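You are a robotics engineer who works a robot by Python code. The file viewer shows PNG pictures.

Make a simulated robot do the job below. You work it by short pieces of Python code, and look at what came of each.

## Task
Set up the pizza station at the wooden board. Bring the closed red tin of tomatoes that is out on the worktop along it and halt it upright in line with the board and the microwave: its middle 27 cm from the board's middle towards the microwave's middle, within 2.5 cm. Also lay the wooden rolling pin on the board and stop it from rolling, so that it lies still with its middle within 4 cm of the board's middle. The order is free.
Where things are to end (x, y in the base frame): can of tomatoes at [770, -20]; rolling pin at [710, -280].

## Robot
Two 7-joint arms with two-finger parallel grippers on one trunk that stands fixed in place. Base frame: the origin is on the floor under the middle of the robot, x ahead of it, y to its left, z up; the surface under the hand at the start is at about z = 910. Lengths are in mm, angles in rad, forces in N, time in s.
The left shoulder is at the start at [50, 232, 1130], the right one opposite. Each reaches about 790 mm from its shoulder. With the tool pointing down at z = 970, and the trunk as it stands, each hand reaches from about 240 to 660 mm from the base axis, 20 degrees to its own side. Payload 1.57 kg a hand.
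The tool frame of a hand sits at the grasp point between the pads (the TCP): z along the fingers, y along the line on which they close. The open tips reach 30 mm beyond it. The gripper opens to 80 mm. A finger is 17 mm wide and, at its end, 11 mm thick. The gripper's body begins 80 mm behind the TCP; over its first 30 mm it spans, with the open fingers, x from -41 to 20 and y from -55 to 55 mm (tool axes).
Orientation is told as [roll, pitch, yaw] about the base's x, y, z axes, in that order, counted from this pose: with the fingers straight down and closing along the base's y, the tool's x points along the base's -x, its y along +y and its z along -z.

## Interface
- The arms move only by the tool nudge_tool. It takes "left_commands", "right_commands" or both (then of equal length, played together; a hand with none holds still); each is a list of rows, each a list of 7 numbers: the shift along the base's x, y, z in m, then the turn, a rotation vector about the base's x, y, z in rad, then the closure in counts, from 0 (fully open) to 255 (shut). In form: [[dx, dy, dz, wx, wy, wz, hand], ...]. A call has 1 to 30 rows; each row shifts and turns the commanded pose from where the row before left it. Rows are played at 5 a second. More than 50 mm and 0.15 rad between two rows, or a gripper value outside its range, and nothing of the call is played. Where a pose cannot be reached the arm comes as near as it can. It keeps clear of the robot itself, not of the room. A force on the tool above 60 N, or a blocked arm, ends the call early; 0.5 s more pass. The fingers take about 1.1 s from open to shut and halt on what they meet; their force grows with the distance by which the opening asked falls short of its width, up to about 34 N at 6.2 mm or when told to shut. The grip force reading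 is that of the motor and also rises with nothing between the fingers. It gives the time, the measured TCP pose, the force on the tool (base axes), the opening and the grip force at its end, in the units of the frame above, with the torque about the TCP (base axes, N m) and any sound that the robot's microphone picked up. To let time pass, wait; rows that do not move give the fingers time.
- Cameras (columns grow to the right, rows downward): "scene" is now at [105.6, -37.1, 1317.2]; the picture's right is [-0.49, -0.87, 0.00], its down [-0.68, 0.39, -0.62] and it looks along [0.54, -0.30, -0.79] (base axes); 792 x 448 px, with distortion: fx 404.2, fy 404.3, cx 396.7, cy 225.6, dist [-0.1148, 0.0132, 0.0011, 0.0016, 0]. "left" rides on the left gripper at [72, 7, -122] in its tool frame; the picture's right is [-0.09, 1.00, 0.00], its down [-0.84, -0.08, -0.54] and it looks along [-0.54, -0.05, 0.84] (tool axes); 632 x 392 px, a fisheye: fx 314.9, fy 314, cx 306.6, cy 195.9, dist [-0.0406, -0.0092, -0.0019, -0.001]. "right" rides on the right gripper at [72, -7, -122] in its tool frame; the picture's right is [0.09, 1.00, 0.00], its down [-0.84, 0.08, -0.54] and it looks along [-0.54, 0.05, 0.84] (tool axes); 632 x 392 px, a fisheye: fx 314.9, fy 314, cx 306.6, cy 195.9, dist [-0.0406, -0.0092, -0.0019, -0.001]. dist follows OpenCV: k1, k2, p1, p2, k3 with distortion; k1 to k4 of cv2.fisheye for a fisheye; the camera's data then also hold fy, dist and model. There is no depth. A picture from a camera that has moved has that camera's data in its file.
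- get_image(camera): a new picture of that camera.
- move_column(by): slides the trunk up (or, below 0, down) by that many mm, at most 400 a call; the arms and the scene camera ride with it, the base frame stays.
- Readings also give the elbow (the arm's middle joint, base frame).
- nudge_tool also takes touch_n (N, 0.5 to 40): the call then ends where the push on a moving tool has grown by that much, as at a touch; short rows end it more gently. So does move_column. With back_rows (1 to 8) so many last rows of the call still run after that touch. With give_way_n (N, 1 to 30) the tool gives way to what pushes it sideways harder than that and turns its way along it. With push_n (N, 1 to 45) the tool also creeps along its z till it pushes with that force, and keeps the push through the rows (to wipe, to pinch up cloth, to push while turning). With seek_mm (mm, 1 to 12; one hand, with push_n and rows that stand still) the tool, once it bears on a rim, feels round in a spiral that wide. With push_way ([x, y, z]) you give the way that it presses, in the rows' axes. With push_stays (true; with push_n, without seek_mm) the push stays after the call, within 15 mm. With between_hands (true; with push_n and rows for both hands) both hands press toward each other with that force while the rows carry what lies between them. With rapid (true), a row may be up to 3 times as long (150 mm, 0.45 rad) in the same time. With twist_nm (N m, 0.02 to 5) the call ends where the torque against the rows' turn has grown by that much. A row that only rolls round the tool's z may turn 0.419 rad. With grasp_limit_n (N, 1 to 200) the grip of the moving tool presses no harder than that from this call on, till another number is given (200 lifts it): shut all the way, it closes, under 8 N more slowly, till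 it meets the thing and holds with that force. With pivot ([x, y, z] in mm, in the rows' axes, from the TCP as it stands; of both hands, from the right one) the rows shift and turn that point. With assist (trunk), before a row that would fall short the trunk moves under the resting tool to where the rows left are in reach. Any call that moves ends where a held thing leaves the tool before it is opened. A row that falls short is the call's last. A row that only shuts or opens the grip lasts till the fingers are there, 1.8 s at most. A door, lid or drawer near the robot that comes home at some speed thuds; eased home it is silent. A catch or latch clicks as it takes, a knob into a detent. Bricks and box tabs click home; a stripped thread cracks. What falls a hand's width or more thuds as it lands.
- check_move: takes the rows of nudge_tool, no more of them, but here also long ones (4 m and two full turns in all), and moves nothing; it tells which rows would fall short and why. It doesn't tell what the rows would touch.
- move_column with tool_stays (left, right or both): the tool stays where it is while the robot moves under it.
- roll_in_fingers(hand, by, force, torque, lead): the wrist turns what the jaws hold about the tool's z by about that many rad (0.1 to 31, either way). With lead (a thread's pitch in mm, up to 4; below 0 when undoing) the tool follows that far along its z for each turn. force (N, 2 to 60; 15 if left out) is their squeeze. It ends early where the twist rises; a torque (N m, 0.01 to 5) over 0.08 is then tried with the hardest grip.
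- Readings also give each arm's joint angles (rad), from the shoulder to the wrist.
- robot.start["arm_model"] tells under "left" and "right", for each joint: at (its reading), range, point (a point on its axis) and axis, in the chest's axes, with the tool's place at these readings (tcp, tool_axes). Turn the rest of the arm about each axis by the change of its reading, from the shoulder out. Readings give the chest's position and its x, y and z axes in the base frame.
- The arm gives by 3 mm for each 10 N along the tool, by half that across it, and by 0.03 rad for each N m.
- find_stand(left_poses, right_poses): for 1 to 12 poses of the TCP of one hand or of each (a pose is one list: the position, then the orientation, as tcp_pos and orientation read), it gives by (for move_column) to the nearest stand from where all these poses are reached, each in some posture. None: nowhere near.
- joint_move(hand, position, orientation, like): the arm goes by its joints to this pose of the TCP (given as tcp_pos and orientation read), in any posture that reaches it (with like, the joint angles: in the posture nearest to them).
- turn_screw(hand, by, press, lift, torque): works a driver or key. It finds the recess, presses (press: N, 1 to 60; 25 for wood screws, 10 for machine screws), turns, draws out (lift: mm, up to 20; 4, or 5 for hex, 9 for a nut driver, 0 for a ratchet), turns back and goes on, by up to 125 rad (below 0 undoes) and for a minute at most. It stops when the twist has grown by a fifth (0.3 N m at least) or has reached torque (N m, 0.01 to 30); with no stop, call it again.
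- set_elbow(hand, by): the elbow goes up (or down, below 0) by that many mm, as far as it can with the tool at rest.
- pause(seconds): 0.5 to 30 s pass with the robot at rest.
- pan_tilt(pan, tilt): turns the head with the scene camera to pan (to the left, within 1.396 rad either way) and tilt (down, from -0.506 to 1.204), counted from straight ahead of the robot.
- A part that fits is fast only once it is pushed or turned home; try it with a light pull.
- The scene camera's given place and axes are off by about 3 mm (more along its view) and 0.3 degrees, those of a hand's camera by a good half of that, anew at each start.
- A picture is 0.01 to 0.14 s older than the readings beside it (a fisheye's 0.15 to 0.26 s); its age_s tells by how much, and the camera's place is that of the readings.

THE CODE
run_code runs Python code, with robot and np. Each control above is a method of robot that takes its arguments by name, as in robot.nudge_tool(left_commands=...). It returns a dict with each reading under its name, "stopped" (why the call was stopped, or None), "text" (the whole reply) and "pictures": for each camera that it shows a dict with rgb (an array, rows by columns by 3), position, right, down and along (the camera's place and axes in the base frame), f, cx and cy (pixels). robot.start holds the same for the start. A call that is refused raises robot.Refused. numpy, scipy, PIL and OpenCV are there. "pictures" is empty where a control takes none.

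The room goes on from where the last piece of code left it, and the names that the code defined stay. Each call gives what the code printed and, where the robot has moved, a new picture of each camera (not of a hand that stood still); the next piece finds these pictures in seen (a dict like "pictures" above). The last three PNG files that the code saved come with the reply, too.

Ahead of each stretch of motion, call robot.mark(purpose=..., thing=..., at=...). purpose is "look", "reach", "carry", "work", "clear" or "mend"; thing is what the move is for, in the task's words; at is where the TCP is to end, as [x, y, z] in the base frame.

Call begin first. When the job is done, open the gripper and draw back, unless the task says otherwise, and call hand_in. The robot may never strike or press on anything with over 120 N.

Request:
begin()

```text
The code runs in /workdir/runs/start0.
time_s: 0.0
left_tcp_pos: [464.7, 41.3, 1170.1]
left_orientation: [0.0, -0.001, 0.0]
left_force: [0.1, -0.1, -0.1]
left_wrist_torque: [0.0, -0.02, 0.06]
left_finger_gap: 80.0
left_grip_force: 0.1
left_joint angles: [1.99, 0.129, -1.34, 1.052, 1.819, -2.011, 1.028]
left_elbow: [316.3, 250.6, 1256.3]
right_tcp_pos: [390.9, -346.8, 1211.8]
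right_orientation: [-0.002, 0.0, 0.0]
right_force: [0.6, 0.8, 0.7]
right_wrist_torque: [0.04, 0.03, 0.05]
right_finger_gap: 80.1
right_grip_force: 0.0
right_joint angles: [-0.298, 2.372, 0.648, 1.44, 2.32, -1.829, 0.36]
right_elbow: [128.1, -425.8, 1334.6]
trunk travel left (down, up): [-299.0, 144.0]
chest position: [-0.2, -1.4, 1130.1]
chest axes: [[1.0, -0.0004, 0.0], [0.0004, 1.0, 0.0], [0.0, 0.0, 1.0]]
head pan, tilt: [-0.515, 0.904]
at 0 s; pictures: scene, right, left
```

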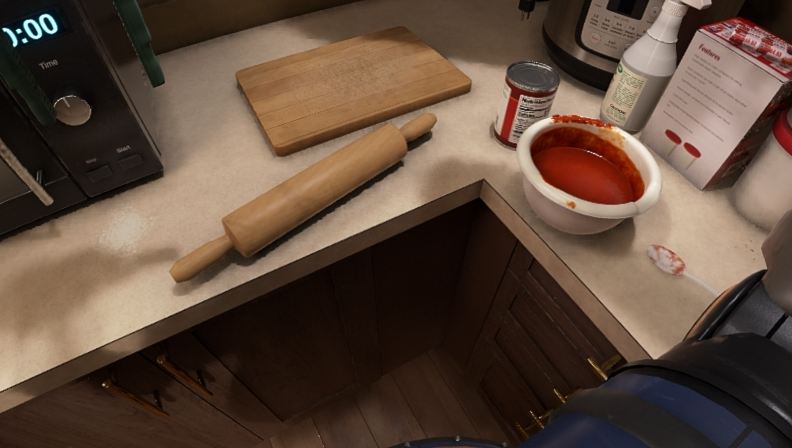

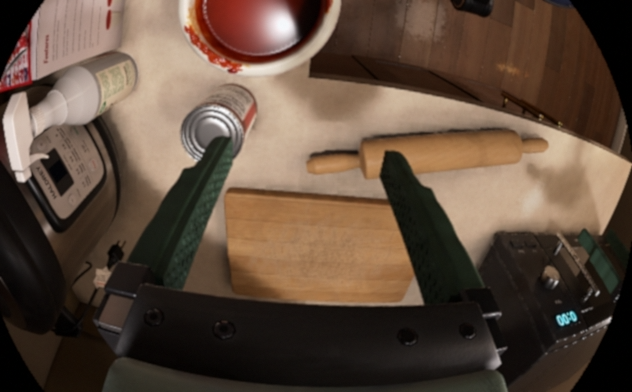

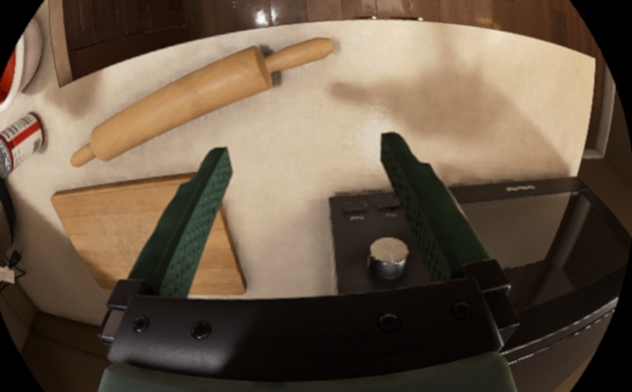

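```python
import cv2, json
from PIL import Image
S=robot.start
print(S.keys())
P=S['pictures']
for k,v in P.items():
    print(k,{a:(b if a!='rgb' else b.shape) for a,b in v.items()})
    Image.fromarray(v['rgb']).resize((v['rgb'].shape[1]*2,v['rgb'].shape[0]*2),Image.LANCZOS).save(f'{k}0.png')
print(S['arm_model'])
```

```text
dict_keys(['stopped', 'text', 'time_s', 'left_tcp_pos', 'left_orientation', 'left_force', 'left_wrist_torque', 'left_finger_gap', 'left_grip_force', 'left_joint angles', 'left_elbow', 'right_tcp_pos', 'right_orientation', 'right_force', 'right_wrist_torque', 'right_finger_gap', 'right_grip_force', 'right_joint angles', 'right_elbow', 'trunk travel left (down, up)', 'chest position', 'chest axes', 'head pan, tilt', 'pictures', 'arm_model'])
scene {'position': array([ 105.6,  -37.1, 1317.2]), 'right': array([-0.4924, -0.8704,  0.    ]), 'down': array([-0.6838,  0.3868, -0.6187]), 'along': array([ 0.5385, -0.3046, -0.7856]), 'f': 404.2, 'cx': 396.7, 'cy': 225.6, 'fy': 404.3, 'dist': array([-0.1148,  0.0132,  0.0011,  0.0016,  0.    ]), 'model': 'radial', 'age_s': 0.045, 'rgb': (448, 792, 3)}
right {'position': array([ 317.5, -353.4, 1332. ]), 'right': array([-9.030e-02,  9.959e-01,  1.000e-04]), 'down': array([0.8369, 0.0758, 0.542 ]), 'along': array([ 0.5398,  0.0491, -0.8404]), 'f': 314.9, 'cx': 306.6, 'cy': 195.9, 'fy': 314.0, 'dist': array([-0.0406, -0.0092, -0.0019, -0.001 ]), 'model': 'fisheye', 'age_s': 0.223, 'rgb': (392, 632, 3)}
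left {'position': array([ 393.5,   48.2, 1291.7]), 'right': array([ 9.300e-02,  9.957e-01, -5.000e-04]), 'down': array([ 0.8368, -0.078 ,  0.5418]), 'along': array([ 0.5394, -0.0509, -0.8405]), 'f': 314.9, 'cx': 306.6, 'cy': 195.9, 'fy': 314.0, 'dist': array([-0.0406, -0.0092, -0.0019, -0.001 ]), 'model': 'fisheye', 'age_s': 0.193, 'rgb': (392, 632, 3)}
{'left': {'at': [1.9902, 0.12863, -1.34041, 1.05313, 1.81916, -2.0101, 1.0287], 'range': [[-1.15192, 2.96706], [-0.40143, 2.56563], [-2.56563, 2.56563], [0.03491, 2.51327], [-2.86234, 2.86234], [-2.00713, 2.00713], [-3.00197, 3.00197]], 'point': [[50.0, 167.7, 0.0], [50.0, 232.1, 0.0], [130.0, 243.4, 35.7], [317.2, 250.6, 124.1], [375.3, 191.6, 167.3], [465.7, 41.3, 249.7], [465.7, 41.3, 194.7]], 'axis': [[0.0, -1.0, 0.0], [-0.4072, 0.0, 0.9134], [-0.9058, -0.1283, -0.4038], [0.4232, -0.2264, -0.8773], [-0.4666, 0.7755, -0.4252], [-0.8569, -0.5156, 0.0], [0.0, -0.0001, 1.0]], 'slides': [False, False, False, False, False, False, False], 'tcp': [465.7, 41.3, 39.7], 'tool_axes': [[-1.0, 0.0004, 0.0], [0.0004, 1.0, 0.0001], [0.0, 0.0001, -1.0]]}, 'right': {'at': [-0.29863, 2.37225, 0.64752, 1.4392, 2.32007, -1.82841, 0.35901], 'range': [[-1.15192, 2.96706], [-0.40143, 2.56563], [-2.56563, 2.56563], [0.03491, 2.51327], [-2.86234, 2.86234], [-2.00713, 2.00713], [-3.00197, 3.00197]], 'point': [[50.0, -167.7, 0.0], [50.0, -232.1, 0.0], [68.7, -293.6, 60.7], [129.9, -428.3, 205.5], [214.4, -412.4, 242.0], [390.0, -346.8, 291.4], [390.0, -346.8, 236.4]], 'axis': [[0.0, -1.0, 0.0], [-0.9558, 0.0, 0.2942], [0.2113, -0.6957, 0.6866], [-0.4133, 0.5729, 0.7078], [0.9058, 0.3382, 0.2551], [0.3497, -0.9369, 0.0003], [0.0005, -0.0001, -1.0]], 'slides': [False, False, False, False, False, False, False], 'tcp': [390.1, -346.9, 81.4], 'tool_axes':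 [[-1.0, 0.0017, -0.0005], [0.0017, 1.0, -0.0001], [0.0005, -0.0001, -1.0]]}}
at 0 s; pictures: scene0.png, right0.png, left0.png
```

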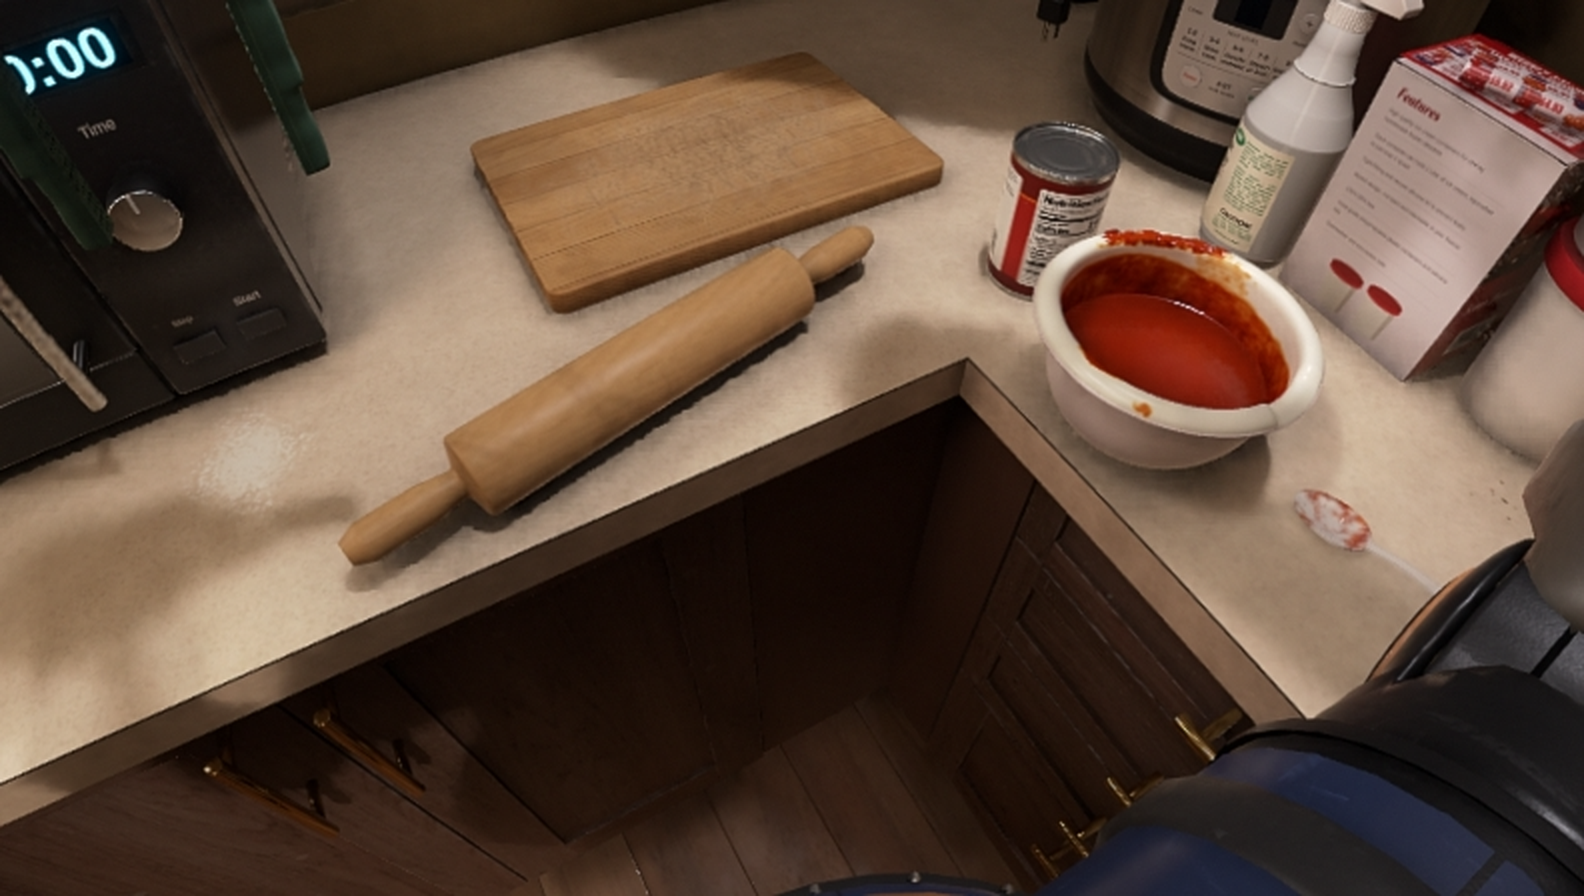

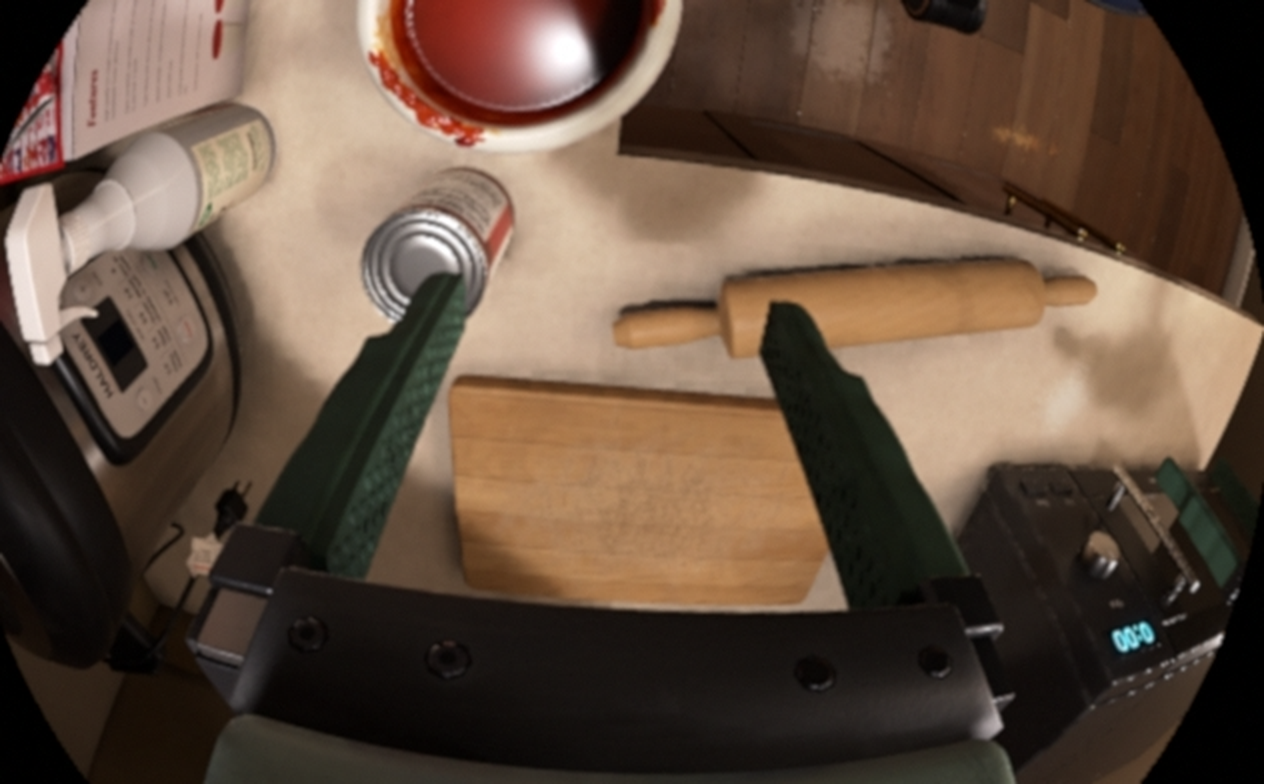

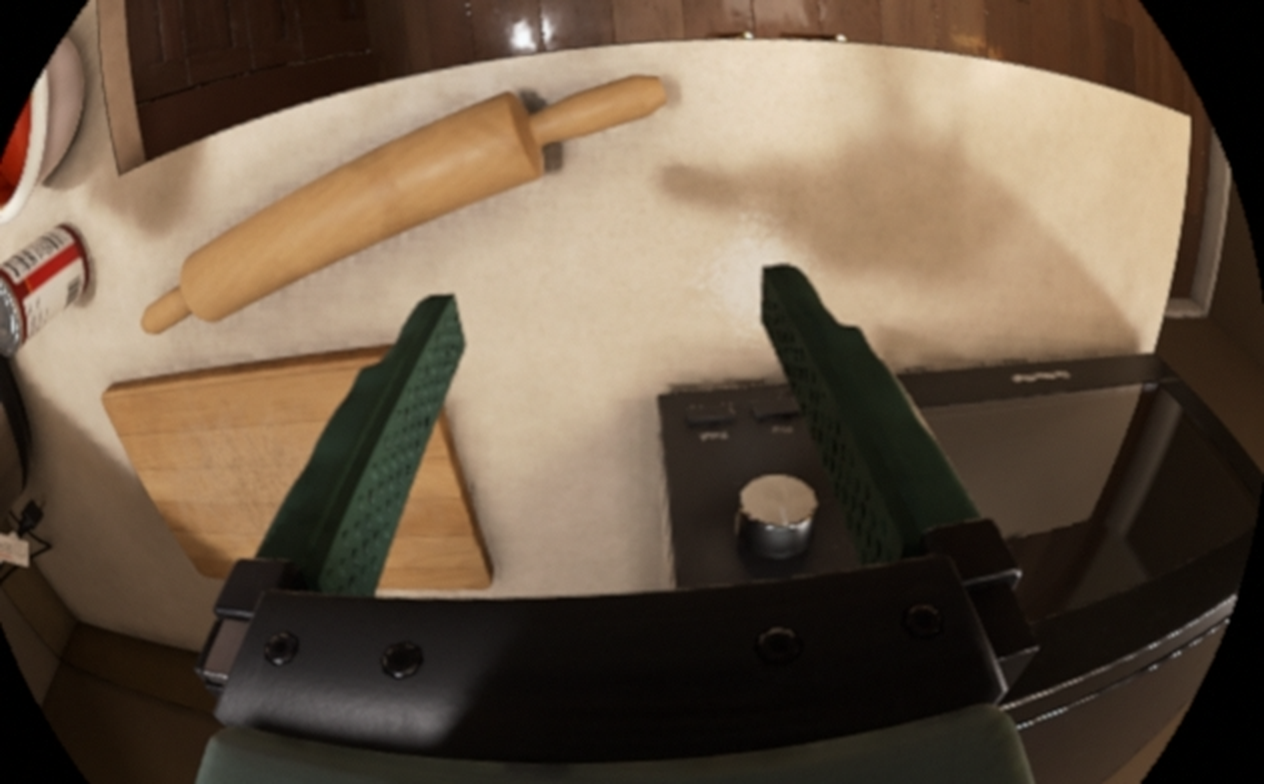

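```python
def ray(c,u,v):
    K=np.array([[c['f'],0,c['cx']],[0,c['fy'],c['cy']],[0,0,1.]])
    p=np.array([[[u,v]]],float)
    if c['model']=='fisheye': q=cv2.fisheye.undistortPoints(p,K,np.array(c['dist'],float))
    else: q=cv2.undistortPointsIter(p,K,np.array(c['dist'],float),None,None,(3,100,1e-9))
    x,y=q[0,0]
    d=x*np.array(c['right'])+y*np.array(c['down'])+np.array(c['along'])
    return np.array(c['position'],float),d/np.linalg.norm(d)
def onz(c,u,v,z):
    o,d=ray(c,u,v); return o+d*(z-o[2])/d[2]
def proj(c,X):
    X=np.atleast_2d(X).astype(float)-c['position']
    Q=np.stack([X@c['right'],X@c['down'],X@c['along']],1)
    K=np.array([[c['f'],0,c['cx']],[0,c['fy'],c['cy']],[0,0,1.]])
    if c['model']=='fisheye': p,_=cv2.fisheye.projectPoints(Q[None],np.zeros(3),np.zeros(3),K,np.array(c['dist'],float))
    else: p,_=cv2.projectPoints(Q,np.zeros(3),np.zeros(3),K,np.array(c['dist'],float))
    return p.reshape(-1,2)
def tri(*obs):
    A=np.zeros((3,3));b=np.zeros(3);R=[]
    for c,u,v in obs:
        o,d=ray(c,u,v);M=np.eye(3)-np.outer(d,d);A+=M;b+=M@o;R.append((o,M))
    X=np.linalg.solve(A,b)
    return X.round(1),[round(float(np.linalg.norm(M@(X-o))),1) for o,M in R]
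def crop(c,x0,y0,x1,y1,s,name,pts=None):
    im=cv2.resize(c['rgb'][y0:y1,x0:x1],None,fx=s,fy=s,interpolation=cv2.INTER_CUBIC).copy()
    if pts is not None:
        for p in proj(c,pts):
            cv2.circle(im,(int(round((p[0]-x0+.5)*s-.5)),int(round((p[1]-y0+.5)*s-.5))),1,(0,255,0),-1)
    Image.fromarray(im).save(name)
np.set_printoptions(suppress=True,precision=3)
s,r,l=P['scene'],P['right'],P['left']
h=lambda c,u,v:(c,u/2-.25,v/2-.25)
print('counter corner',tri(h(s,968,358),h(r,618,154),h(l,118,176)))
print('pin end R',tri(h(s,868,236),h(r,615,331),h(l,146,324)))
print('pin end L',tri(h(s,347,552),h(r,1096,290),h(l,665,91)))
print('board near right',tri(h(s,944,162),h(r,452,386),h(l,103,394)))
print('board far left',tri(h(s,470,146),h(r,805,603),h(l,492,588)))
print('board far right',tri(h(s,806,50),h(r,468,585)))
print('can top',tri(h(s,1066,150),h(r,424,265)))
for n,(u,v) in dict(nl=(552,298),nr=(944,162),fr=(806,50),fl=(470,146)).items(): print(n,onz(*h(s,u,v),928))
print('mw corner',tri(h(s,326,345),h(r,995,465),h(l,658,396)))
crop(s,470,40,600,170,7,'a.png')
crop(r,160,60,290,190,7,'b.png')
```

```text
counter corner (array([ 397.9, -343.7,  911.6]), [1.2, 0.6, 1.1])
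pin end R (array([ 519.3, -334.9,  939.9]), [0.9, 1.1, 1.5])
pin end L (array([425.2,  72. , 942.6]), [2.3, 1.4, 1.3])
board near right (array([ 582.7, -455.2,  930.6]), [2.7, 1.6, 2.0])
board far left (array([ 822.3, -102.8,  934. ]), [0.6, 0.3, 0.5])
board far right (array([ 814.8, -453.8,  938.4]), [2.1, 2.1])
can top (array([ 444.9, -444.6, 1021.9]), [1.1, 1.1])
nl [ 585.136 -104.005  928.   ]
nr [ 589.324 -461.817  928.   ]
fr [ 838.131 -465.779  928.   ]
fl [ 832.982 -104.333  928.   ]
mw corner (array([634.3,  58. , 921.7]), [1.6, 1.2, 2.7])
at 0 s; pictures: a.png, b.png
```

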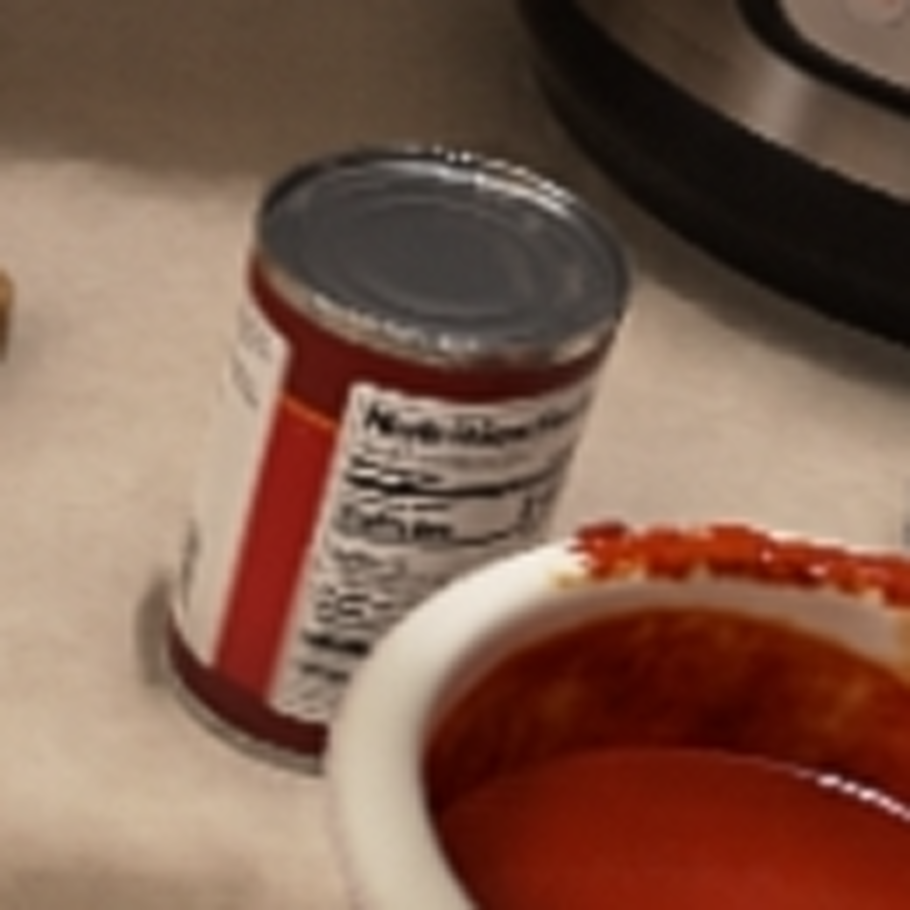

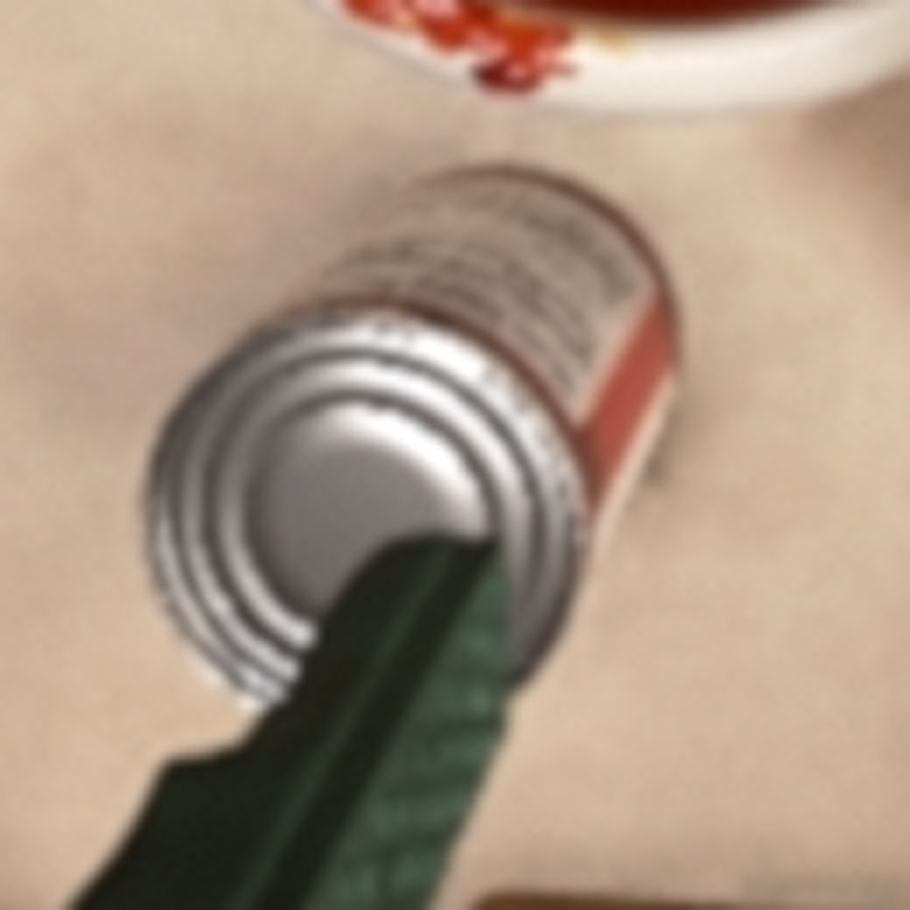

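```python
from scipy.optimize import least_squares
def cp(x0,y0,sc,pts): return [(x0+(u+.5)/sc-.5,y0+(v+.5)/sc-.5) for u,v in pts]
st=cp(470,40,7,[(254,225),(290,170),(400,146),(500,158),(590,205),(632,280),(600,340),(500,362),(400,347),(300,295)])
sb=cp(470,40,7,[(166,660),(200,715),(260,757),(320,773)])
rt=cp(160,60,7,[(143,520),(175,410),(260,328),(370,305),(480,340),(560,430),(588,540),(565,630),(520,690),(240,700),(170,615)])
rb=cp(160,60,7,[(420,180),(500,163),(590,190),(660,265),(682,350)])
def res(p):
    x,y,R,zt=p;o=[]
    for c,pts,z in((s,st,zt),(r,rt,zt),(s,sb,911),(r,rb,911)):
        for u,v in pts: o.append(np.linalg.norm(onz(c,u,v,z)[:2]-[x,y])-R)
    return o
f=least_squares(res,[445,-445,35,1020]);print(f.x,np.round(f.fun,1))
for c,pts in((s,st),(r,rt)):
    g=least_squares(lambda p:[np.linalg.norm(onz(c,u,v,1020)[:2]-p[:2])-p[2] for u,v in pts],[445,-445,35]);print(g.x)
crop(s,160,90,460,300,5,'a.png')
crop(l,50,20,350,190,5,'b.png')
crop(s,220,10,490,170,5,'c.png')
```

```text
[ 449.834 -448.833   37.852 1018.365] [-0.5  0.1  1.5  3.5  1.8 -0.2  1.9  2.6  1.9 -0.3 -1.8 -2.4 -0.9  0.6
  1.7  1.3  0.9  0.2  0.  -0.5 -1.7 -1.5 -2.1 -0.9 -1.2 -1.1 -1.1 -1.2
 -0.9  0.2]
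[ 447.461 -447.329   38.868]
[ 448.739 -446.883   37.32 ]
at 0 s; pictures: a.png, b.png, c.png
```

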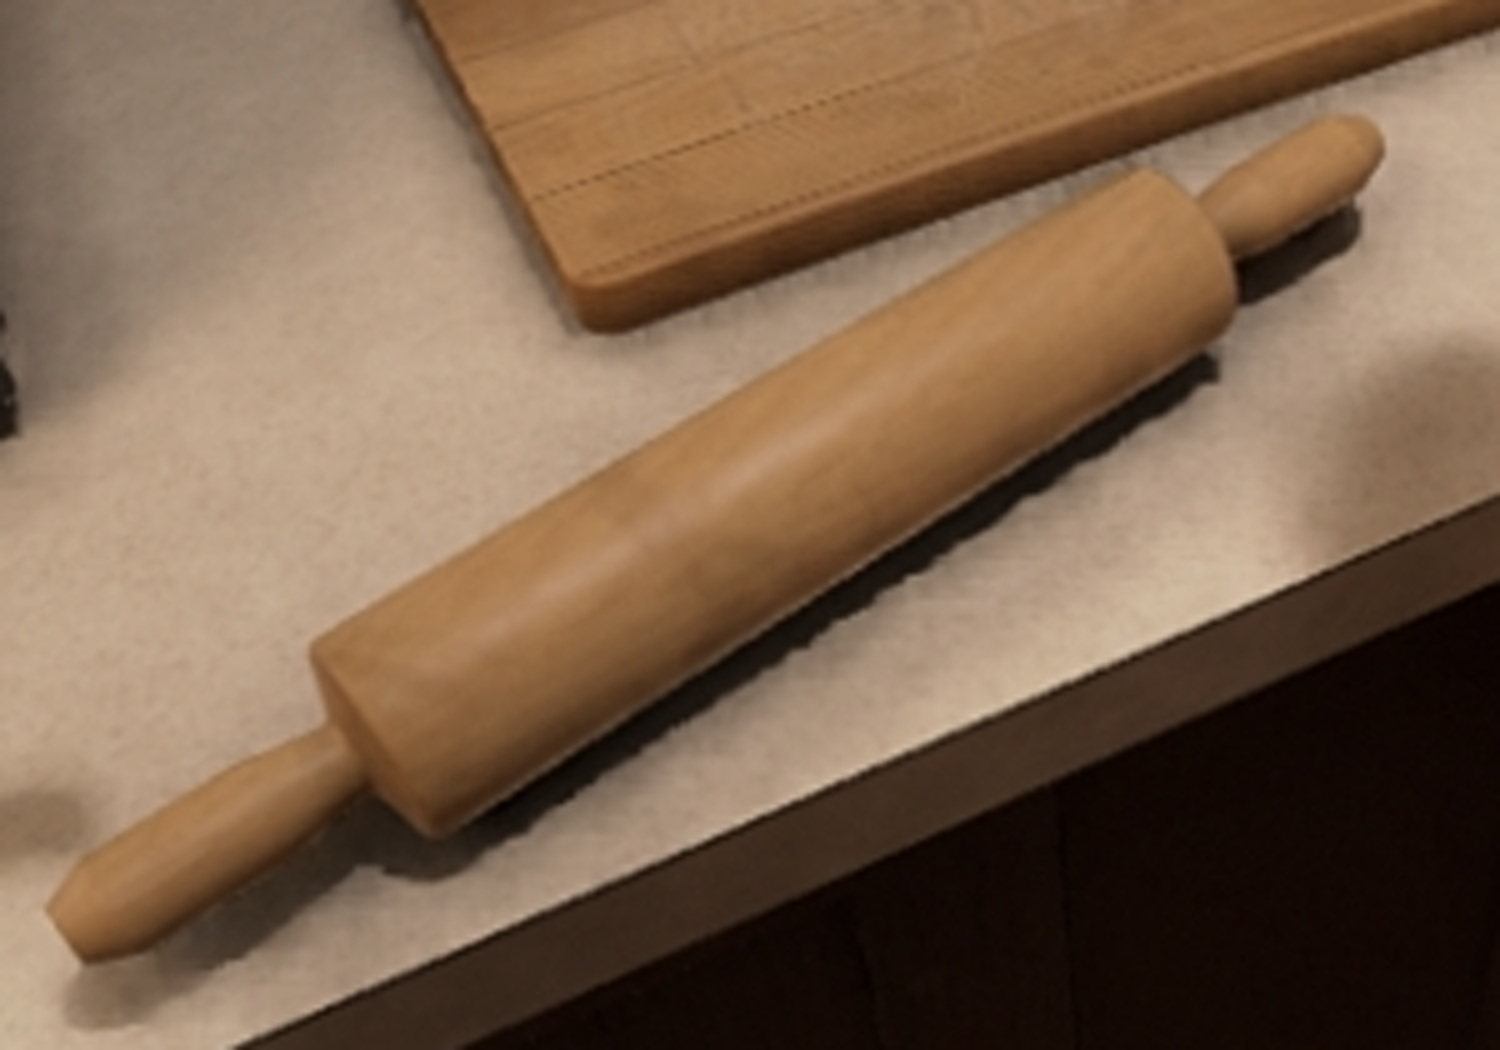

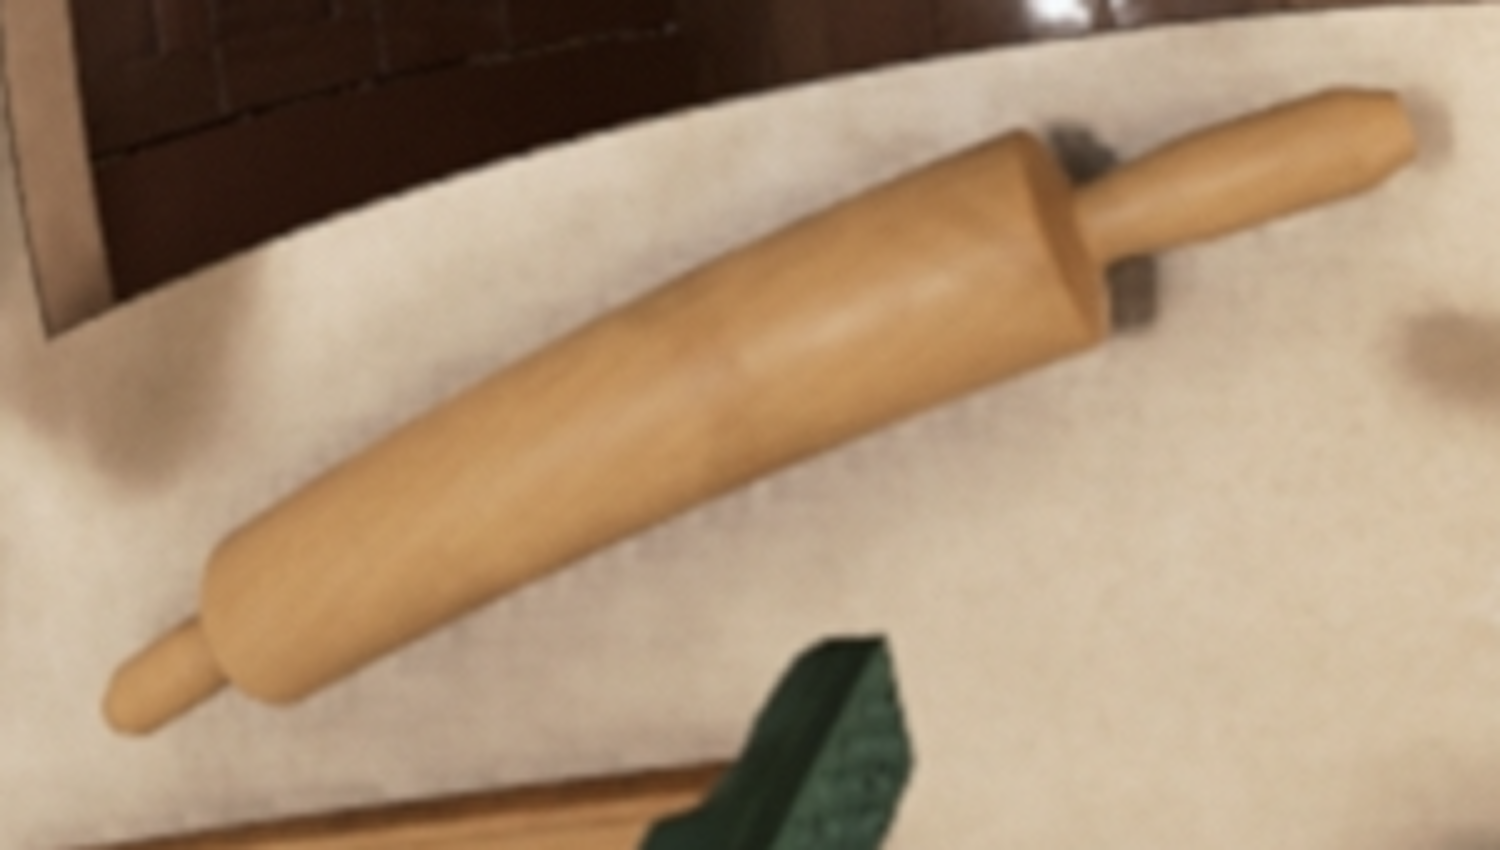

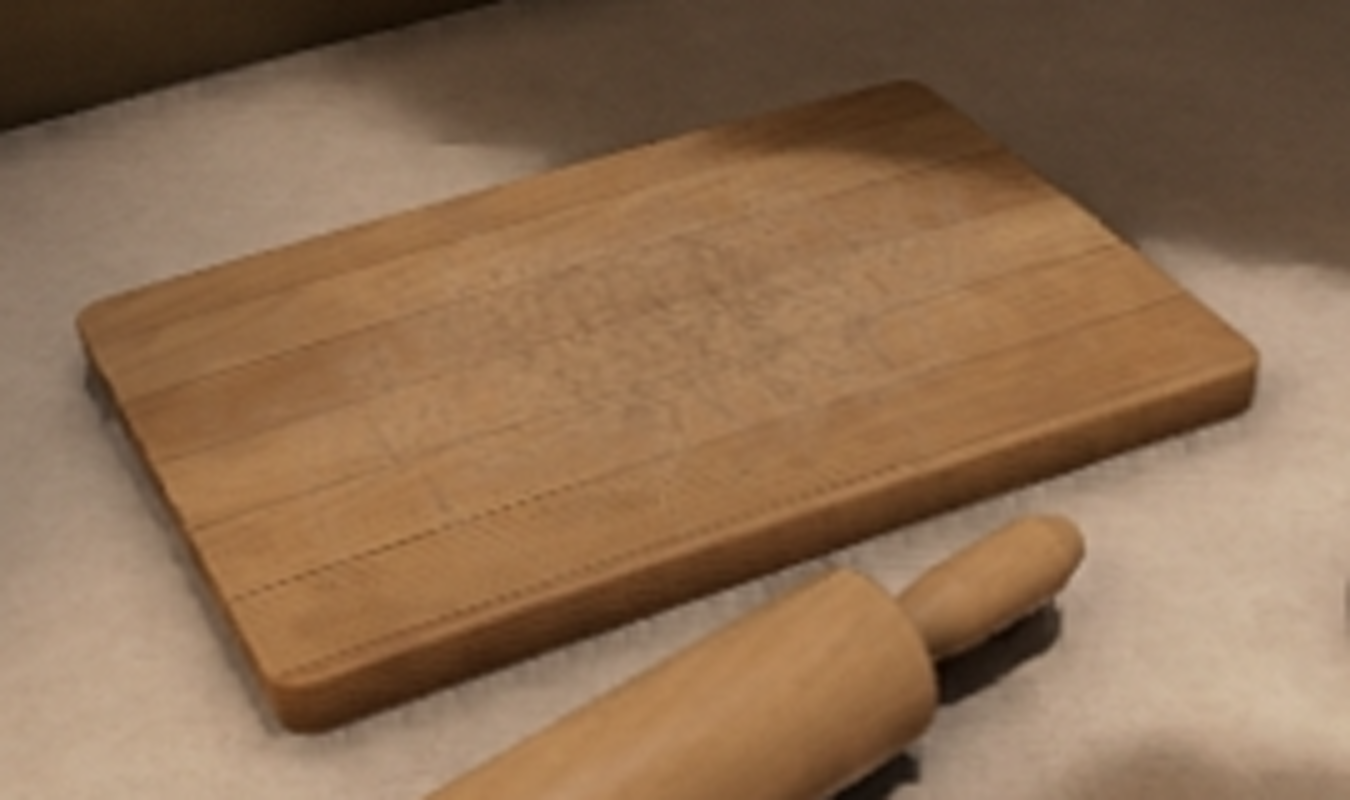

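```python
from scipy.spatial.transform import Rotation as Rot
# pin silhouette fit
sp=cp(160,90,5,[(325,634),(600,470),(900,295),(1130,172),(450,830),(700,667),(1000,473),(1220,335)])
lp=cp(50,20,5,[(225,540),(500,375),(800,222),(1010,131),(310,695),(600,548),(900,420),(1090,347)])
rp=[(u/2-.25,v/2-.25) for u,v in[(735,357),(900,342),(1025,326)]]
def rs(p):
    x,a,z,R=p;c0=np.array([x,-131,z]);u=np.array([np.cos(a),np.sin(a),0]);o=[]
    for c,pts in((s,sp),(l,lp),(r,rp)):
        for q in pts:
            O,d=ray(c,*q);n=np.cross(u,d);n/=np.linalg.norm(n);o.append(abs((O-c0)@n)-R)
    o.append(z-R-911)
    return o
f=least_squares(rs,[472,-1.34,940,29]);print('pin',f.x,np.degrees(f.x[1]),f.fun.round(1))
print('ends',onz(s,*cp(160,90,5,[(68,935)])[0],940),onz(s,*cp(160,90,5,[(1378,130)])[0],940),onz(l,*cp(50,20,5,[(1412,122)])[0],940),onz(l,*cp(50,20,5,[(112,718)])[0],940))
print('body ends',onz(s,*cp(160,90,5,[(373,742)])[0],940),onz(s,*cp(160,90,5,[(1185,248)])[0],940),onz(l,*cp(50,20,5,[(1065,235)])[0],940),onz(l,*cp(50,20,5,[(255,625)])[0],940))
# bowl rim
bs=[(1034,300),(1070,245),(1200,243),(1290,295),(1322,365),(1295,420),(1200,437),(1100,400)]
br=[(358,20),(385,100),(450,145),(520,152),(600,128),(660,75),(682,10)]
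def rb_(p): return [np.linalg.norm(onz(*h(c,u,v),p[3])[:2]-p[:2])-p[2] for c,pts in((s,bs),(r,br)) for u,v in pts]
f=least_squares(rb_,[310,-430,100,1000]);print('bowl',f.x,f.fun.round(1))
print('bottle neck',tri(h(s,1347,20),h(r,75,240)), 'base',onz(*h(s,1240,250),911))
print('wall',onz(*h(s,330,103),911),onz(*h(s,700,8),911))
print('edge',onz(*h(s,0,783),911),onz(*h(s,500,567),911))
print('pot',onz(*h(s,1100,110),911),onz(*h(s,1170,170),911))
print('mw side',onz(*h(l,660,400),921),onz(*h(l,675,585),921),onz(*h(s,326,345),921))
for u,v in[(326,345),(270,215),(165,0)]:
    o,d=ray(*h(s,u,v));print(o+d*(634-o[0])/d[0])
AM=S['arm_model']
def fk(hand,q,chest=np.array([0,0,1130.])):
    m=AM[hand];R=np.eye(3);t=np.zeros(3);pts=[]
    for i in range(7):
        p=np.array(m['point'][i]);a=np.array(m['axis'][i]);a/=np.linalg.norm(a)
        pts.append(R@p+t+chest)
        Ri=Rot.from_rotvec(a*(q[i]-m['at'][i])).as_matrix()
        t=t+R@(p-Ri@p);R=R@Ri
    return R@np.array(m['tcp'])+t+chest,R@np.array(m['tool_axes']).T,np.array(pts)
for e in(0.035,0.2,0.3,0.4,0.5,0.6,2.5):
    q=list(AM['right']['at']);q[3]=e;p=fk('right',q)[2];print(e,np.linalg.norm(p[5]-p[1]))
```

```text
pin [473.397  -1.339 938.54   27.15 ] -76.71251968040967 [ 0.4  0.5  0.7 -1.2  0.2  0.1 -0.3  0.1 -0.2 -0.8 -0.1  0.6 -0.1 -0.4
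 -0.2 -0.6 -0.9  1.8 -0.1  0.4]
ends [424.559  70.822 940.   ] [ 521.808 -340.168  940.   ] [425.066  72.875 940.   ] [ 522.93  -338.531  940.   ]
body ends [442.765  -6.7   940.   ] [ 501.923 -261.065  940.   ] [443.559  -5.898 940.   ] [ 504.025 -260.107  940.   ]
bowl [ 297.491 -407.251   87.597  997.782] [-1.9  0.1  0.8  1.2 -1.7  0.1  1.3  0.8 -1.9  0.8  1.1 -0.4 -0.4  0.6
 -0.6]
bottle neck (array([ 392.3, -629.4, 1106.4]), [1.9, 1.9]) base [ 387.731 -627.124  911.   ]
wall [1047.551    5.493  911.   ] [1035.74  -431.995  911.   ]
edge [398.523 296.864 911.   ] [394.134  -2.649 911.   ]
pot [ 616.254 -683.127  911.   ] [ 502.866 -664.294  911.   ]
mw side [640.906  57.755 921.   ] [846.719  62.119 921.   ] [633.168  58.983 921.   ]
[634.     59.134 920.375]
[ 634.      48.921 1031.759]
[ 634.      46.059 1171.09 ]
0.035 580.1606932505093
0.2 580.6454580621565
0.3 579.0165486317459
0.4 575.940780052938
0.5 571.4258462873522
0.6 565.4830415756841
2.5 220.85226116242444
at 0 s; pictures: none, as the robot has not moved
```

```python
from scipy.spatial.transform import Slerp
D=np.radians
def ori(psi,beta,alpha=0,flip=False):
    R=Rot.from_euler('z',D(psi))*Rot.from_euler('x',D(alpha))*Rot.from_euler('y',-D(beta))
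    return R*Rot.from_euler('z',np.pi) if flip else R
def pose(rd,hand): return np.array(rd[hand+'_tcp_pos'],float),Rot.from_euler('xyz',rd[hand+'_orientation'])
def longrows(p0,R0,wps,g=0):
    rows=[]
    for p,R in wps:
        p=np.array(p,float);rows.append([*((p-p0)/1000),*(R*R0.inv()).as_rotvec(),g]);p0,R0=p,R
    return [[float(x) for x in r_] for r_ in rows]
p0,R0=pose(S,'right')
def chk(wps,p=None,R=None):
    o=robot.check_move(right_commands=longrows(p0 if p is None else p,R0 if R is None else R,wps));print(o['text']);return o
for beta,pf in((30,-45),(35,-45),(35,-35),(40,-50)):
    print('---',beta,pf)
    o=chk([((460,-80,1040),ori(-76.7,beta)),((473,-128,948),ori(-76.7,beta)),((473,-128,1010),ori(-76.7,beta)),((703,-277,1000),ori(pf,beta)),((703,-277,968),ori(pf,beta)),((660,-240,1060),ori(pf,beta)),
     ((430,-380,1050),ori(-75,60)),((448,-447,985),ori(-75,60)),((480,-300,985),ori(-45,60)),((480,-100,985),ori(0,60)),((550,-20,985),ori(15,60)),((770,-20,985),ori(16,60))])
print(o.keys())
```

```text
--- 30 -45
right hand would fall short: row 1, 2, 3, 4, 5, 6, 7, 10, 11, 12 (row 1: joint 2 at its end (1 is at the shoulder); short by 128.0 mm and 0.559 rad; another posture of the arm reaches the last pose; with assist the robot looks for a place from which the rows are in reach)
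--- 35 -45
right hand would fall short: row 1, 2, 3, 4, 5, 6, 7, 10, 11, 12 (row 1: joint 2 at its end (1 is at the shoulder); short by 134.0 mm and 0.593 rad; another posture of the arm reaches the last pose; with assist the robot looks for a place from which the rows are in reach)
--- 35 -35
right hand would fall short: row 1, 2, 3, 4, 5, 6, 7, 10, 11, 12 (row 1: joint 2 at its end (1 is at the shoulder); short by 134.0 mm and 0.593 rad; another posture of the arm reaches the last pose; with assist the robot looks for a place from which the rows are in reach)
--- 40 -50
right hand would fall short: row 1, 2, 3, 4, 5, 6, 7, 10, 11, 12 (row 1: joint 2, 6 at its end (1 is at the shoulder); short by 138.0 mm and 0.628 rad; another posture of the arm reaches the last pose; with assist the robot looks for a place from which the rows are in reach)
dict_keys(['stopped', 'text', 'right hand would fall short', 'pictures'])
at 0 s; pictures: scene
```

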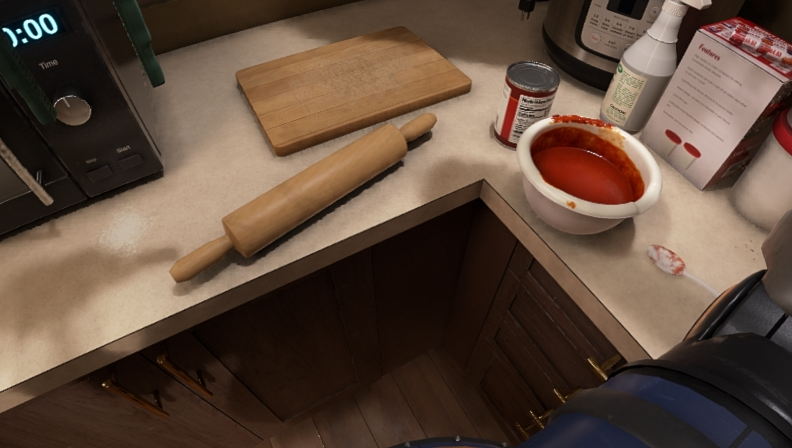

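```python
def fkf(hand):
    m=AM[hand];Pn=np.array(m['point']);A=np.array(m['axis']);A/=np.linalg.norm(A,axis=1)[:,None];at=np.array(m['at']);tcp=np.array(m['tcp']);T=np.array(m['tool_axes']).T
    Ks=[np.array([[0,-a[2],a[1]],[a[2],0,-a[0]],[-a[1],a[0],0]]) for a in A];K2=[k@k for k in Ks];I=np.eye(3)
    def f(q,cz=1130.):
        R=I;t=np.array([0,0,cz]);pts=np.zeros((7,3));ax=np.zeros((7,3))
        for i in range(7):
            pts[i]=R@Pn[i]+t;ax[i]=R@A[i];d=q[i]-at[i]
            Ri=I+np.sin(d)*Ks[i]+(1-np.cos(d))*K2[i]
            t=t+R@(Pn[i]-Ri@Pn[i]);R=R@Ri
        return R@tcp+t,R@T,pts,ax
    return f
FR=fkf('right');FL=fkf('left');LIM=np.array(AM['right']['range'])
def ik(p,R,q,cz=1130.,it=60,F=FR):
    q=np.array(q,float);Rm=R.as_matrix()
    for _ in range(it):
        t,T,pts,ax=F(q,cz)
        e=np.r_[(np.array(p)-t)/300,Rot.from_matrix(Rm@np.diag([-1,1,-1])@T.T).as_rotvec()]
        if np.linalg.norm(e)<1e-3: return q,True
        J=np.vstack([np.cross(ax,t-pts).T/300,ax.T])
        dq=J.T@np.linalg.solve(J@J.T+1e-3*np.eye(6),e);dq*=min(1,.4/np.abs(dq).max())
        q=np.clip(q+dq,LIM[:,0]+.03,LIM[:,1]-.03)
    return q,False
rng=np.random.default_rng(0)
def sols(p,R,n=150,cz=1130.):
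    o=[]
    for _ in range(n):
        q,ok=ik(p,R,rng.uniform(LIM[:,0],LIM[:,1]),cz)
        if ok and all(np.abs(q-x).max()>.5 for x in o):o.append(q)
    return sorted(o,key=lambda q:(q[1]>1.57,q[5]>0,q[2]))
def show(name,p,R,cz=1130.):
    print(name)
    for q in sols(p,R,cz=cz): print('  ',q.round(2),'elbow',FR(q,cz)[2][3].round())
show('pin grasp opt1',(473,-128,948),ori(-76.7,30))
show('pin put opt1',(703,-277,968),ori(-40,30))
show('pin grasp opt2 top',(475,-138,948),ori(103.3,30,flip=True))
show('pin put opt2 top',(703,-283,968),ori(30,30,flip=True))
show('can grasp',(448,-447,985),ori(-70,60))
show('can mid',(480,-100,985),ori(0,60))
show('can put',(770,-20,985),ori(16,60))
```

```text
pin grasp opt1
   [ 2.    0.14 -2.15  1.51  1.76 -1.56  2.54] elbow [ 322. -256. 1242.]
   [ 1.6   0.26 -1.61  1.51  1.31 -1.98  2.53] elbow [ 339. -290. 1139.]
   [ 2.25 -0.1  -2.54  1.51 -0.99  1.23 -0.73] elbow [ 288. -190. 1300.]
   [ 1.6   0.26 -1.61  1.51 -1.83  1.98 -0.61] elbow [ 339. -290. 1139.]
pin put opt1
   [ 1.79  0.09 -2.54  0.46  2.08 -1.1   1.01] elbow [ 341. -247. 1178.]
   [ 1.68  0.18 -1.89  0.46  1.44 -1.25  1.04] elbow [ 342. -265. 1155.]
   [ 1.52  0.17 -1.19  0.46  0.79 -1.39  0.97] elbow [ 343. -264. 1123.]
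   [ 1.38 -0.   -0.16  0.47 -0.19 -1.46  0.75] elbow [ 343. -228. 1093.]
   [ 1.42 -0.17  0.61  0.46 -0.94 -1.36  0.59] elbow [ 341. -193. 1102.]
   [ 1.57 -0.26  1.4   0.46 -1.68 -1.19  0.55] elbow [ 339. -174. 1132.]
   [ 1.74 -0.22  2.24  0.46 -2.52 -1.03  0.65] elbow [ 339. -183. 1168.]
   [ 1.77  0.12 -2.37  0.46 -1.24  1.14 -2.11] elbow [ 341. -254. 1173.]
   [ 1.61  0.19 -1.59  0.46 -1.98  1.31 -2.11] elbow [ 343. -268. 1141.]
   [ 1.43  0.1  -0.68  0.46 -2.83  1.45 -2.27] elbow [ 343. -250. 1104.]
   [ 1.38 -0.03 -0.05  0.46  2.83  1.45 -2.42] elbow [ 343. -222. 1093.]
   [ 1.41 -0.16  0.57  0.46  2.24  1.37 -2.54] elbow [ 341. -195. 1101.]
   [ 1.5  -0.24  1.1   0.46  1.74  1.26 -2.59] elbow [ 340. -179. 1119.]
   [ 1.76 -0.21  2.33  0.46  0.52  1.02 -2.47] elbow [ 339. -186. 1171.]
pin grasp opt2 top
   [ 2.07  0.59 -2.36  1.51  2.63 -1.    1.7 ] elbow [ 278. -385. 1239.]
   [ 1.54  0.76 -1.53  1.51  2.01 -1.34  2.04] elbow [ 277. -420. 1124.]
   [ 0.92  0.41 -0.46  1.51  1.32 -1.98  2.1 ] elbow [ 279. -340.  978.]
   [ 2.15  0.52 -2.51  1.51 -0.35  0.96 -1.55] elbow [ 278. -368. 1259.]
   [ 1.8   0.73 -1.92  1.51 -0.89  1.17 -1.21] elbow [ 277. -414. 1177.]
   [ 1.39  0.74 -1.3   1.51 -1.26  1.45 -1.06] elbow [ 277. -417. 1094.]
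   [ 0.94  0.45 -0.51  1.51 -1.77  1.93 -1.03] elbow [ 279. -350.  985.]
   [-1.12  2.51  0.87  1.51  2.54 -1.03  1.76] elbow [ 278. -394. 1226.]
   [-1.12  2.51  0.87  1.51 -0.6   1.03 -1.38] elbow [ 278. -393. 1226.]
pin put opt2 top
   [ 1.81  0.32 -2.54  0.49  2.79 -0.98  2.47] elbow [ 329. -315. 1180.]
   [ 1.59  0.42 -1.51  0.49  1.76 -1.15  2.64] elbow [ 327. -335. 1137.]
   [ 1.46  0.38 -0.91  0.49  1.22 -1.29  2.63] elbow [ 329. -326. 1110.]
   [ 1.38  0.1   0.38  0.49  0.   -1.46  2.38] elbow [ 341. -268. 1092.]
   [ 1.46 -0.01  0.91  0.49 -0.51 -1.43  2.25] elbow [ 344. -246. 1108.]
   [ 1.58 -0.06  1.48  0.5  -1.06 -1.33  2.14] elbow [ 345. -234. 1136.]
   [ 1.81  0.04  2.52  0.5  -2.1  -1.08  2.15] elbow [ 339. -256. 1183.]
   [ 1.81  0.32 -2.54  0.49 -0.35  0.98 -0.67] elbow [ 329. -315. 1180.]
   [ 1.57  0.42 -1.41  0.49 -1.47  1.18 -0.5 ] elbow [ 327. -335. 1132.]
   [ 1.43  0.36 -0.79  0.5  -2.03  1.32 -0.52] elbow [ 330. -323. 1105.]
   [ 1.36  0.17  0.06  0.49 -2.83  1.45 -0.68] elbow [ 338. -284. 1089.]
   [ 1.46 -0.01  0.92  0.49  2.62  1.43 -0.9 ] elbow [ 344. -245. 1109.]
   [ 1.69 -0.05  1.94  0.5   1.64  1.22 -1.03] elbow [ 344. -237. 1159.]
   [ 1.81  0.05  2.54  0.49  1.02  1.07 -0.99] elbow [ 339. -257. 1183.]
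can grasp
   [ 2.21  0.89 -2.53  2.02  0.92 -1.69  2.3 ] elbow [ 214. -454. 1233.]
   [ 1.84  1.08 -2.03  2.02  0.7  -1.9   2.1 ] elbow [ 202. -483. 1162.]
   [ 0.45  0.2   0.02  2.03 -0.78 -1.84  0.68] elbow [ 194. -292.  879.]
   [ 0.58 -0.36  0.42  2.03 -1.15 -1.35  0.35] elbow [ 217. -137.  906.]
   [ 2.22  0.89 -2.54  2.02 -2.22  1.69 -0.84] elbow [ 215. -454. 1234.]
   [ 1.67  1.11 -1.83  2.02 -2.51  1.95 -1.11] elbow [ 199. -487. 1140.]
   [ 0.46  0.4  -0.11  2.02  2.53  1.96 -2.3 ] elbow [ 189. -344.  895.]
   [ 0.53 -0.23  0.32  2.02  2.06  1.47 -2.73] elbow [ 211. -170.  890.]
   [-0.75  2.51  0.29  2.02  1.1  -1.44  2.47] elbow [ 229. -400. 1294.]
   [-1.12  2.12  0.88  2.02  0.8  -1.82  2.19] elbow [ 207. -474. 1191.]
   [-1.01  2.18  0.73  2.02 -2.28  1.76 -0.89] elbow [ 211. -465. 1213.]
can mid
   [ 1.91  0.51 -2.07  2.26  0.55 -1.44  2.  ] elbow [ 304. -359. 1210.]
   [ 1.3   0.61 -1.46  2.26  0.32 -1.67  1.51] elbow [ 294. -385. 1065.]
   [ 0.6   0.29 -0.77  2.26 -0.12 -1.74  0.78] elbow [ 224. -302.  902.]
   [ 0.23 -0.29 -0.4   2.26 -0.49 -1.52  0.11] elbow [ 131. -139.  862.]
   [ 2.18  0.33 -2.33  2.26 -2.51  1.26 -0.88] elbow [ 291. -313. 1280.]
   [ 1.28  0.61 -1.44  2.26 -2.83  1.67 -1.65] elbow [ 293. -384. 1061.]
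   [ 0.4   0.04 -0.57  2.26  2.83  1.67 -2.68] elbow [ 181. -232.  865.]
can put
   [ 1.72 -0.15 -2.54  0.52  2.   -0.27  0.6 ] elbow [ 339. -178. 1156.]
   [ 1.53 -0.03 -1.7   0.53  1.14 -0.5   0.61] elbow [ 343. -203. 1116.]
   [ 1.38 -0.06 -1.12  0.52  0.71 -0.63  0.43] elbow [ 339. -197. 1084.]
   [ 1.26 -0.18 -0.45  0.53  0.24 -0.71  0.16] elbow [ 329. -170. 1058.]
   [ 1.24 -0.36  0.24  0.53 -0.24 -0.71 -0.12] elbow [ 318. -133. 1057.]
   [ 1.69 -0.11 -2.39  0.53 -1.34  0.31 -2.49] elbow [ 341. -185. 1151.]
   [ 1.4  -0.05 -1.19  0.53 -2.38  0.61 -2.69] elbow [ 340. -199. 1087.]
   [ 1.27 -0.16 -0.55  0.52 -2.83  0.7  -2.94] elbow [ 331. -176. 1060.]
at 0 s; pictures: none, as the robot has not moved
```

```python
print('spoon',onz(*h(s,1330,520),915),onz(*h(s,1438,588),915))
print('jar base',onz(*h(s,1465,400),911),onz(*h(s,1530,465),911))
print('box base',onz(*h(s,1405,380),911),onz(*h(s,1280,280),911))
print('box top',tri(h(s,1397,55),h(r,64,163)))
print('spray head',tri(h(s,1420,8),h(r,15,215)))
print('edge',onz(*h(s,1305,715),911))
q0=np.array(S['right_joint angles'])
def simj(qa,qb,n=11,pr=True):
    a=FR(qa)[0];b=FR(qb)[0];u=(b-a)/np.linalg.norm(b-a);dev=0;lo=1e9
    for t in np.linspace(0,1,n):
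        p,T,pts,_=FR(qa+(qb-qa)*t);k=np.clip((p-a)@u,0,np.linalg.norm(b-a));dv=np.linalg.norm(p-a-k*u);dev=max(dev,dv);lo=min(lo,p[2])
        if pr:print(round(t,2),'tcp',p.round(),'wrist',pts[5].round(),'elbow',pts[3].round(),round(dv))
    return round(dev),round(lo)
for nm,p,R in(('opt1',(460,-130,1100),ori(-76.7,20)),('opt2',(480,-165,1100),ori(103.3,30,flip=True)),('opt2',(480,-200,1180),ori(103.3,30,flip=True))):
    print(nm)
    for q in sols(p,R):
        if q[1]<1.57 and q[5]<0: print(q.round(2),simj(q0,q,pr=False))
```

```text
spoon [ 169.867 -457.339  915.   ] [ 100.757 -478.342  915.   ]
jar base [ 183.317 -649.445  911.   ] [ 120.646 -637.718  911.   ]
box base [ 220.381 -622.606  911.   ] [ 344.568 -626.661  911.   ]
box top (array([ 351.1, -637.5, 1099.2]), [0.1, 0.1])
spray head (array([ 368.6, -675.9, 1119. ]), [1.4, 1.4])
edge [  94.432 -343.872  911.   ]
opt1
[ 2.58  0.   -2.53  1.45  2.49 -1.4   2.07] (169, 1034)
[ 2.01  0.33 -1.62  1.45  1.74 -1.98  2.41] (207, 1009)
opt2
[ 2.24  0.64 -2.16  1.33  2.61 -1.42  1.82] (170, 1054)
[ 1.82  0.72 -1.44  1.33  2.17 -1.66  2.08] (178, 1054)
[ 1.45  0.58 -0.8   1.33  1.78 -1.96  2.21] (190, 1043)
[ 2.41 -0.33  2.52  1.33 -2.11 -1.7   0.83] (546, 919)
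opt2
[ 2.43  0.54 -2.38  1.1   2.83 -1.63  1.69] (172, 1070)
[ 2.13  0.67 -1.73  1.1   2.4  -1.78  1.94] (180, 1083)
[ 1.82  0.64 -1.14  1.1   2.04 -1.98  2.1 ] (186, 1088)
[ 2.39 -0.28  2.29  1.1  -2.04 -1.98  0.89] (507, 972)
at 0 s; pictures: none, as the robot has not moved
```

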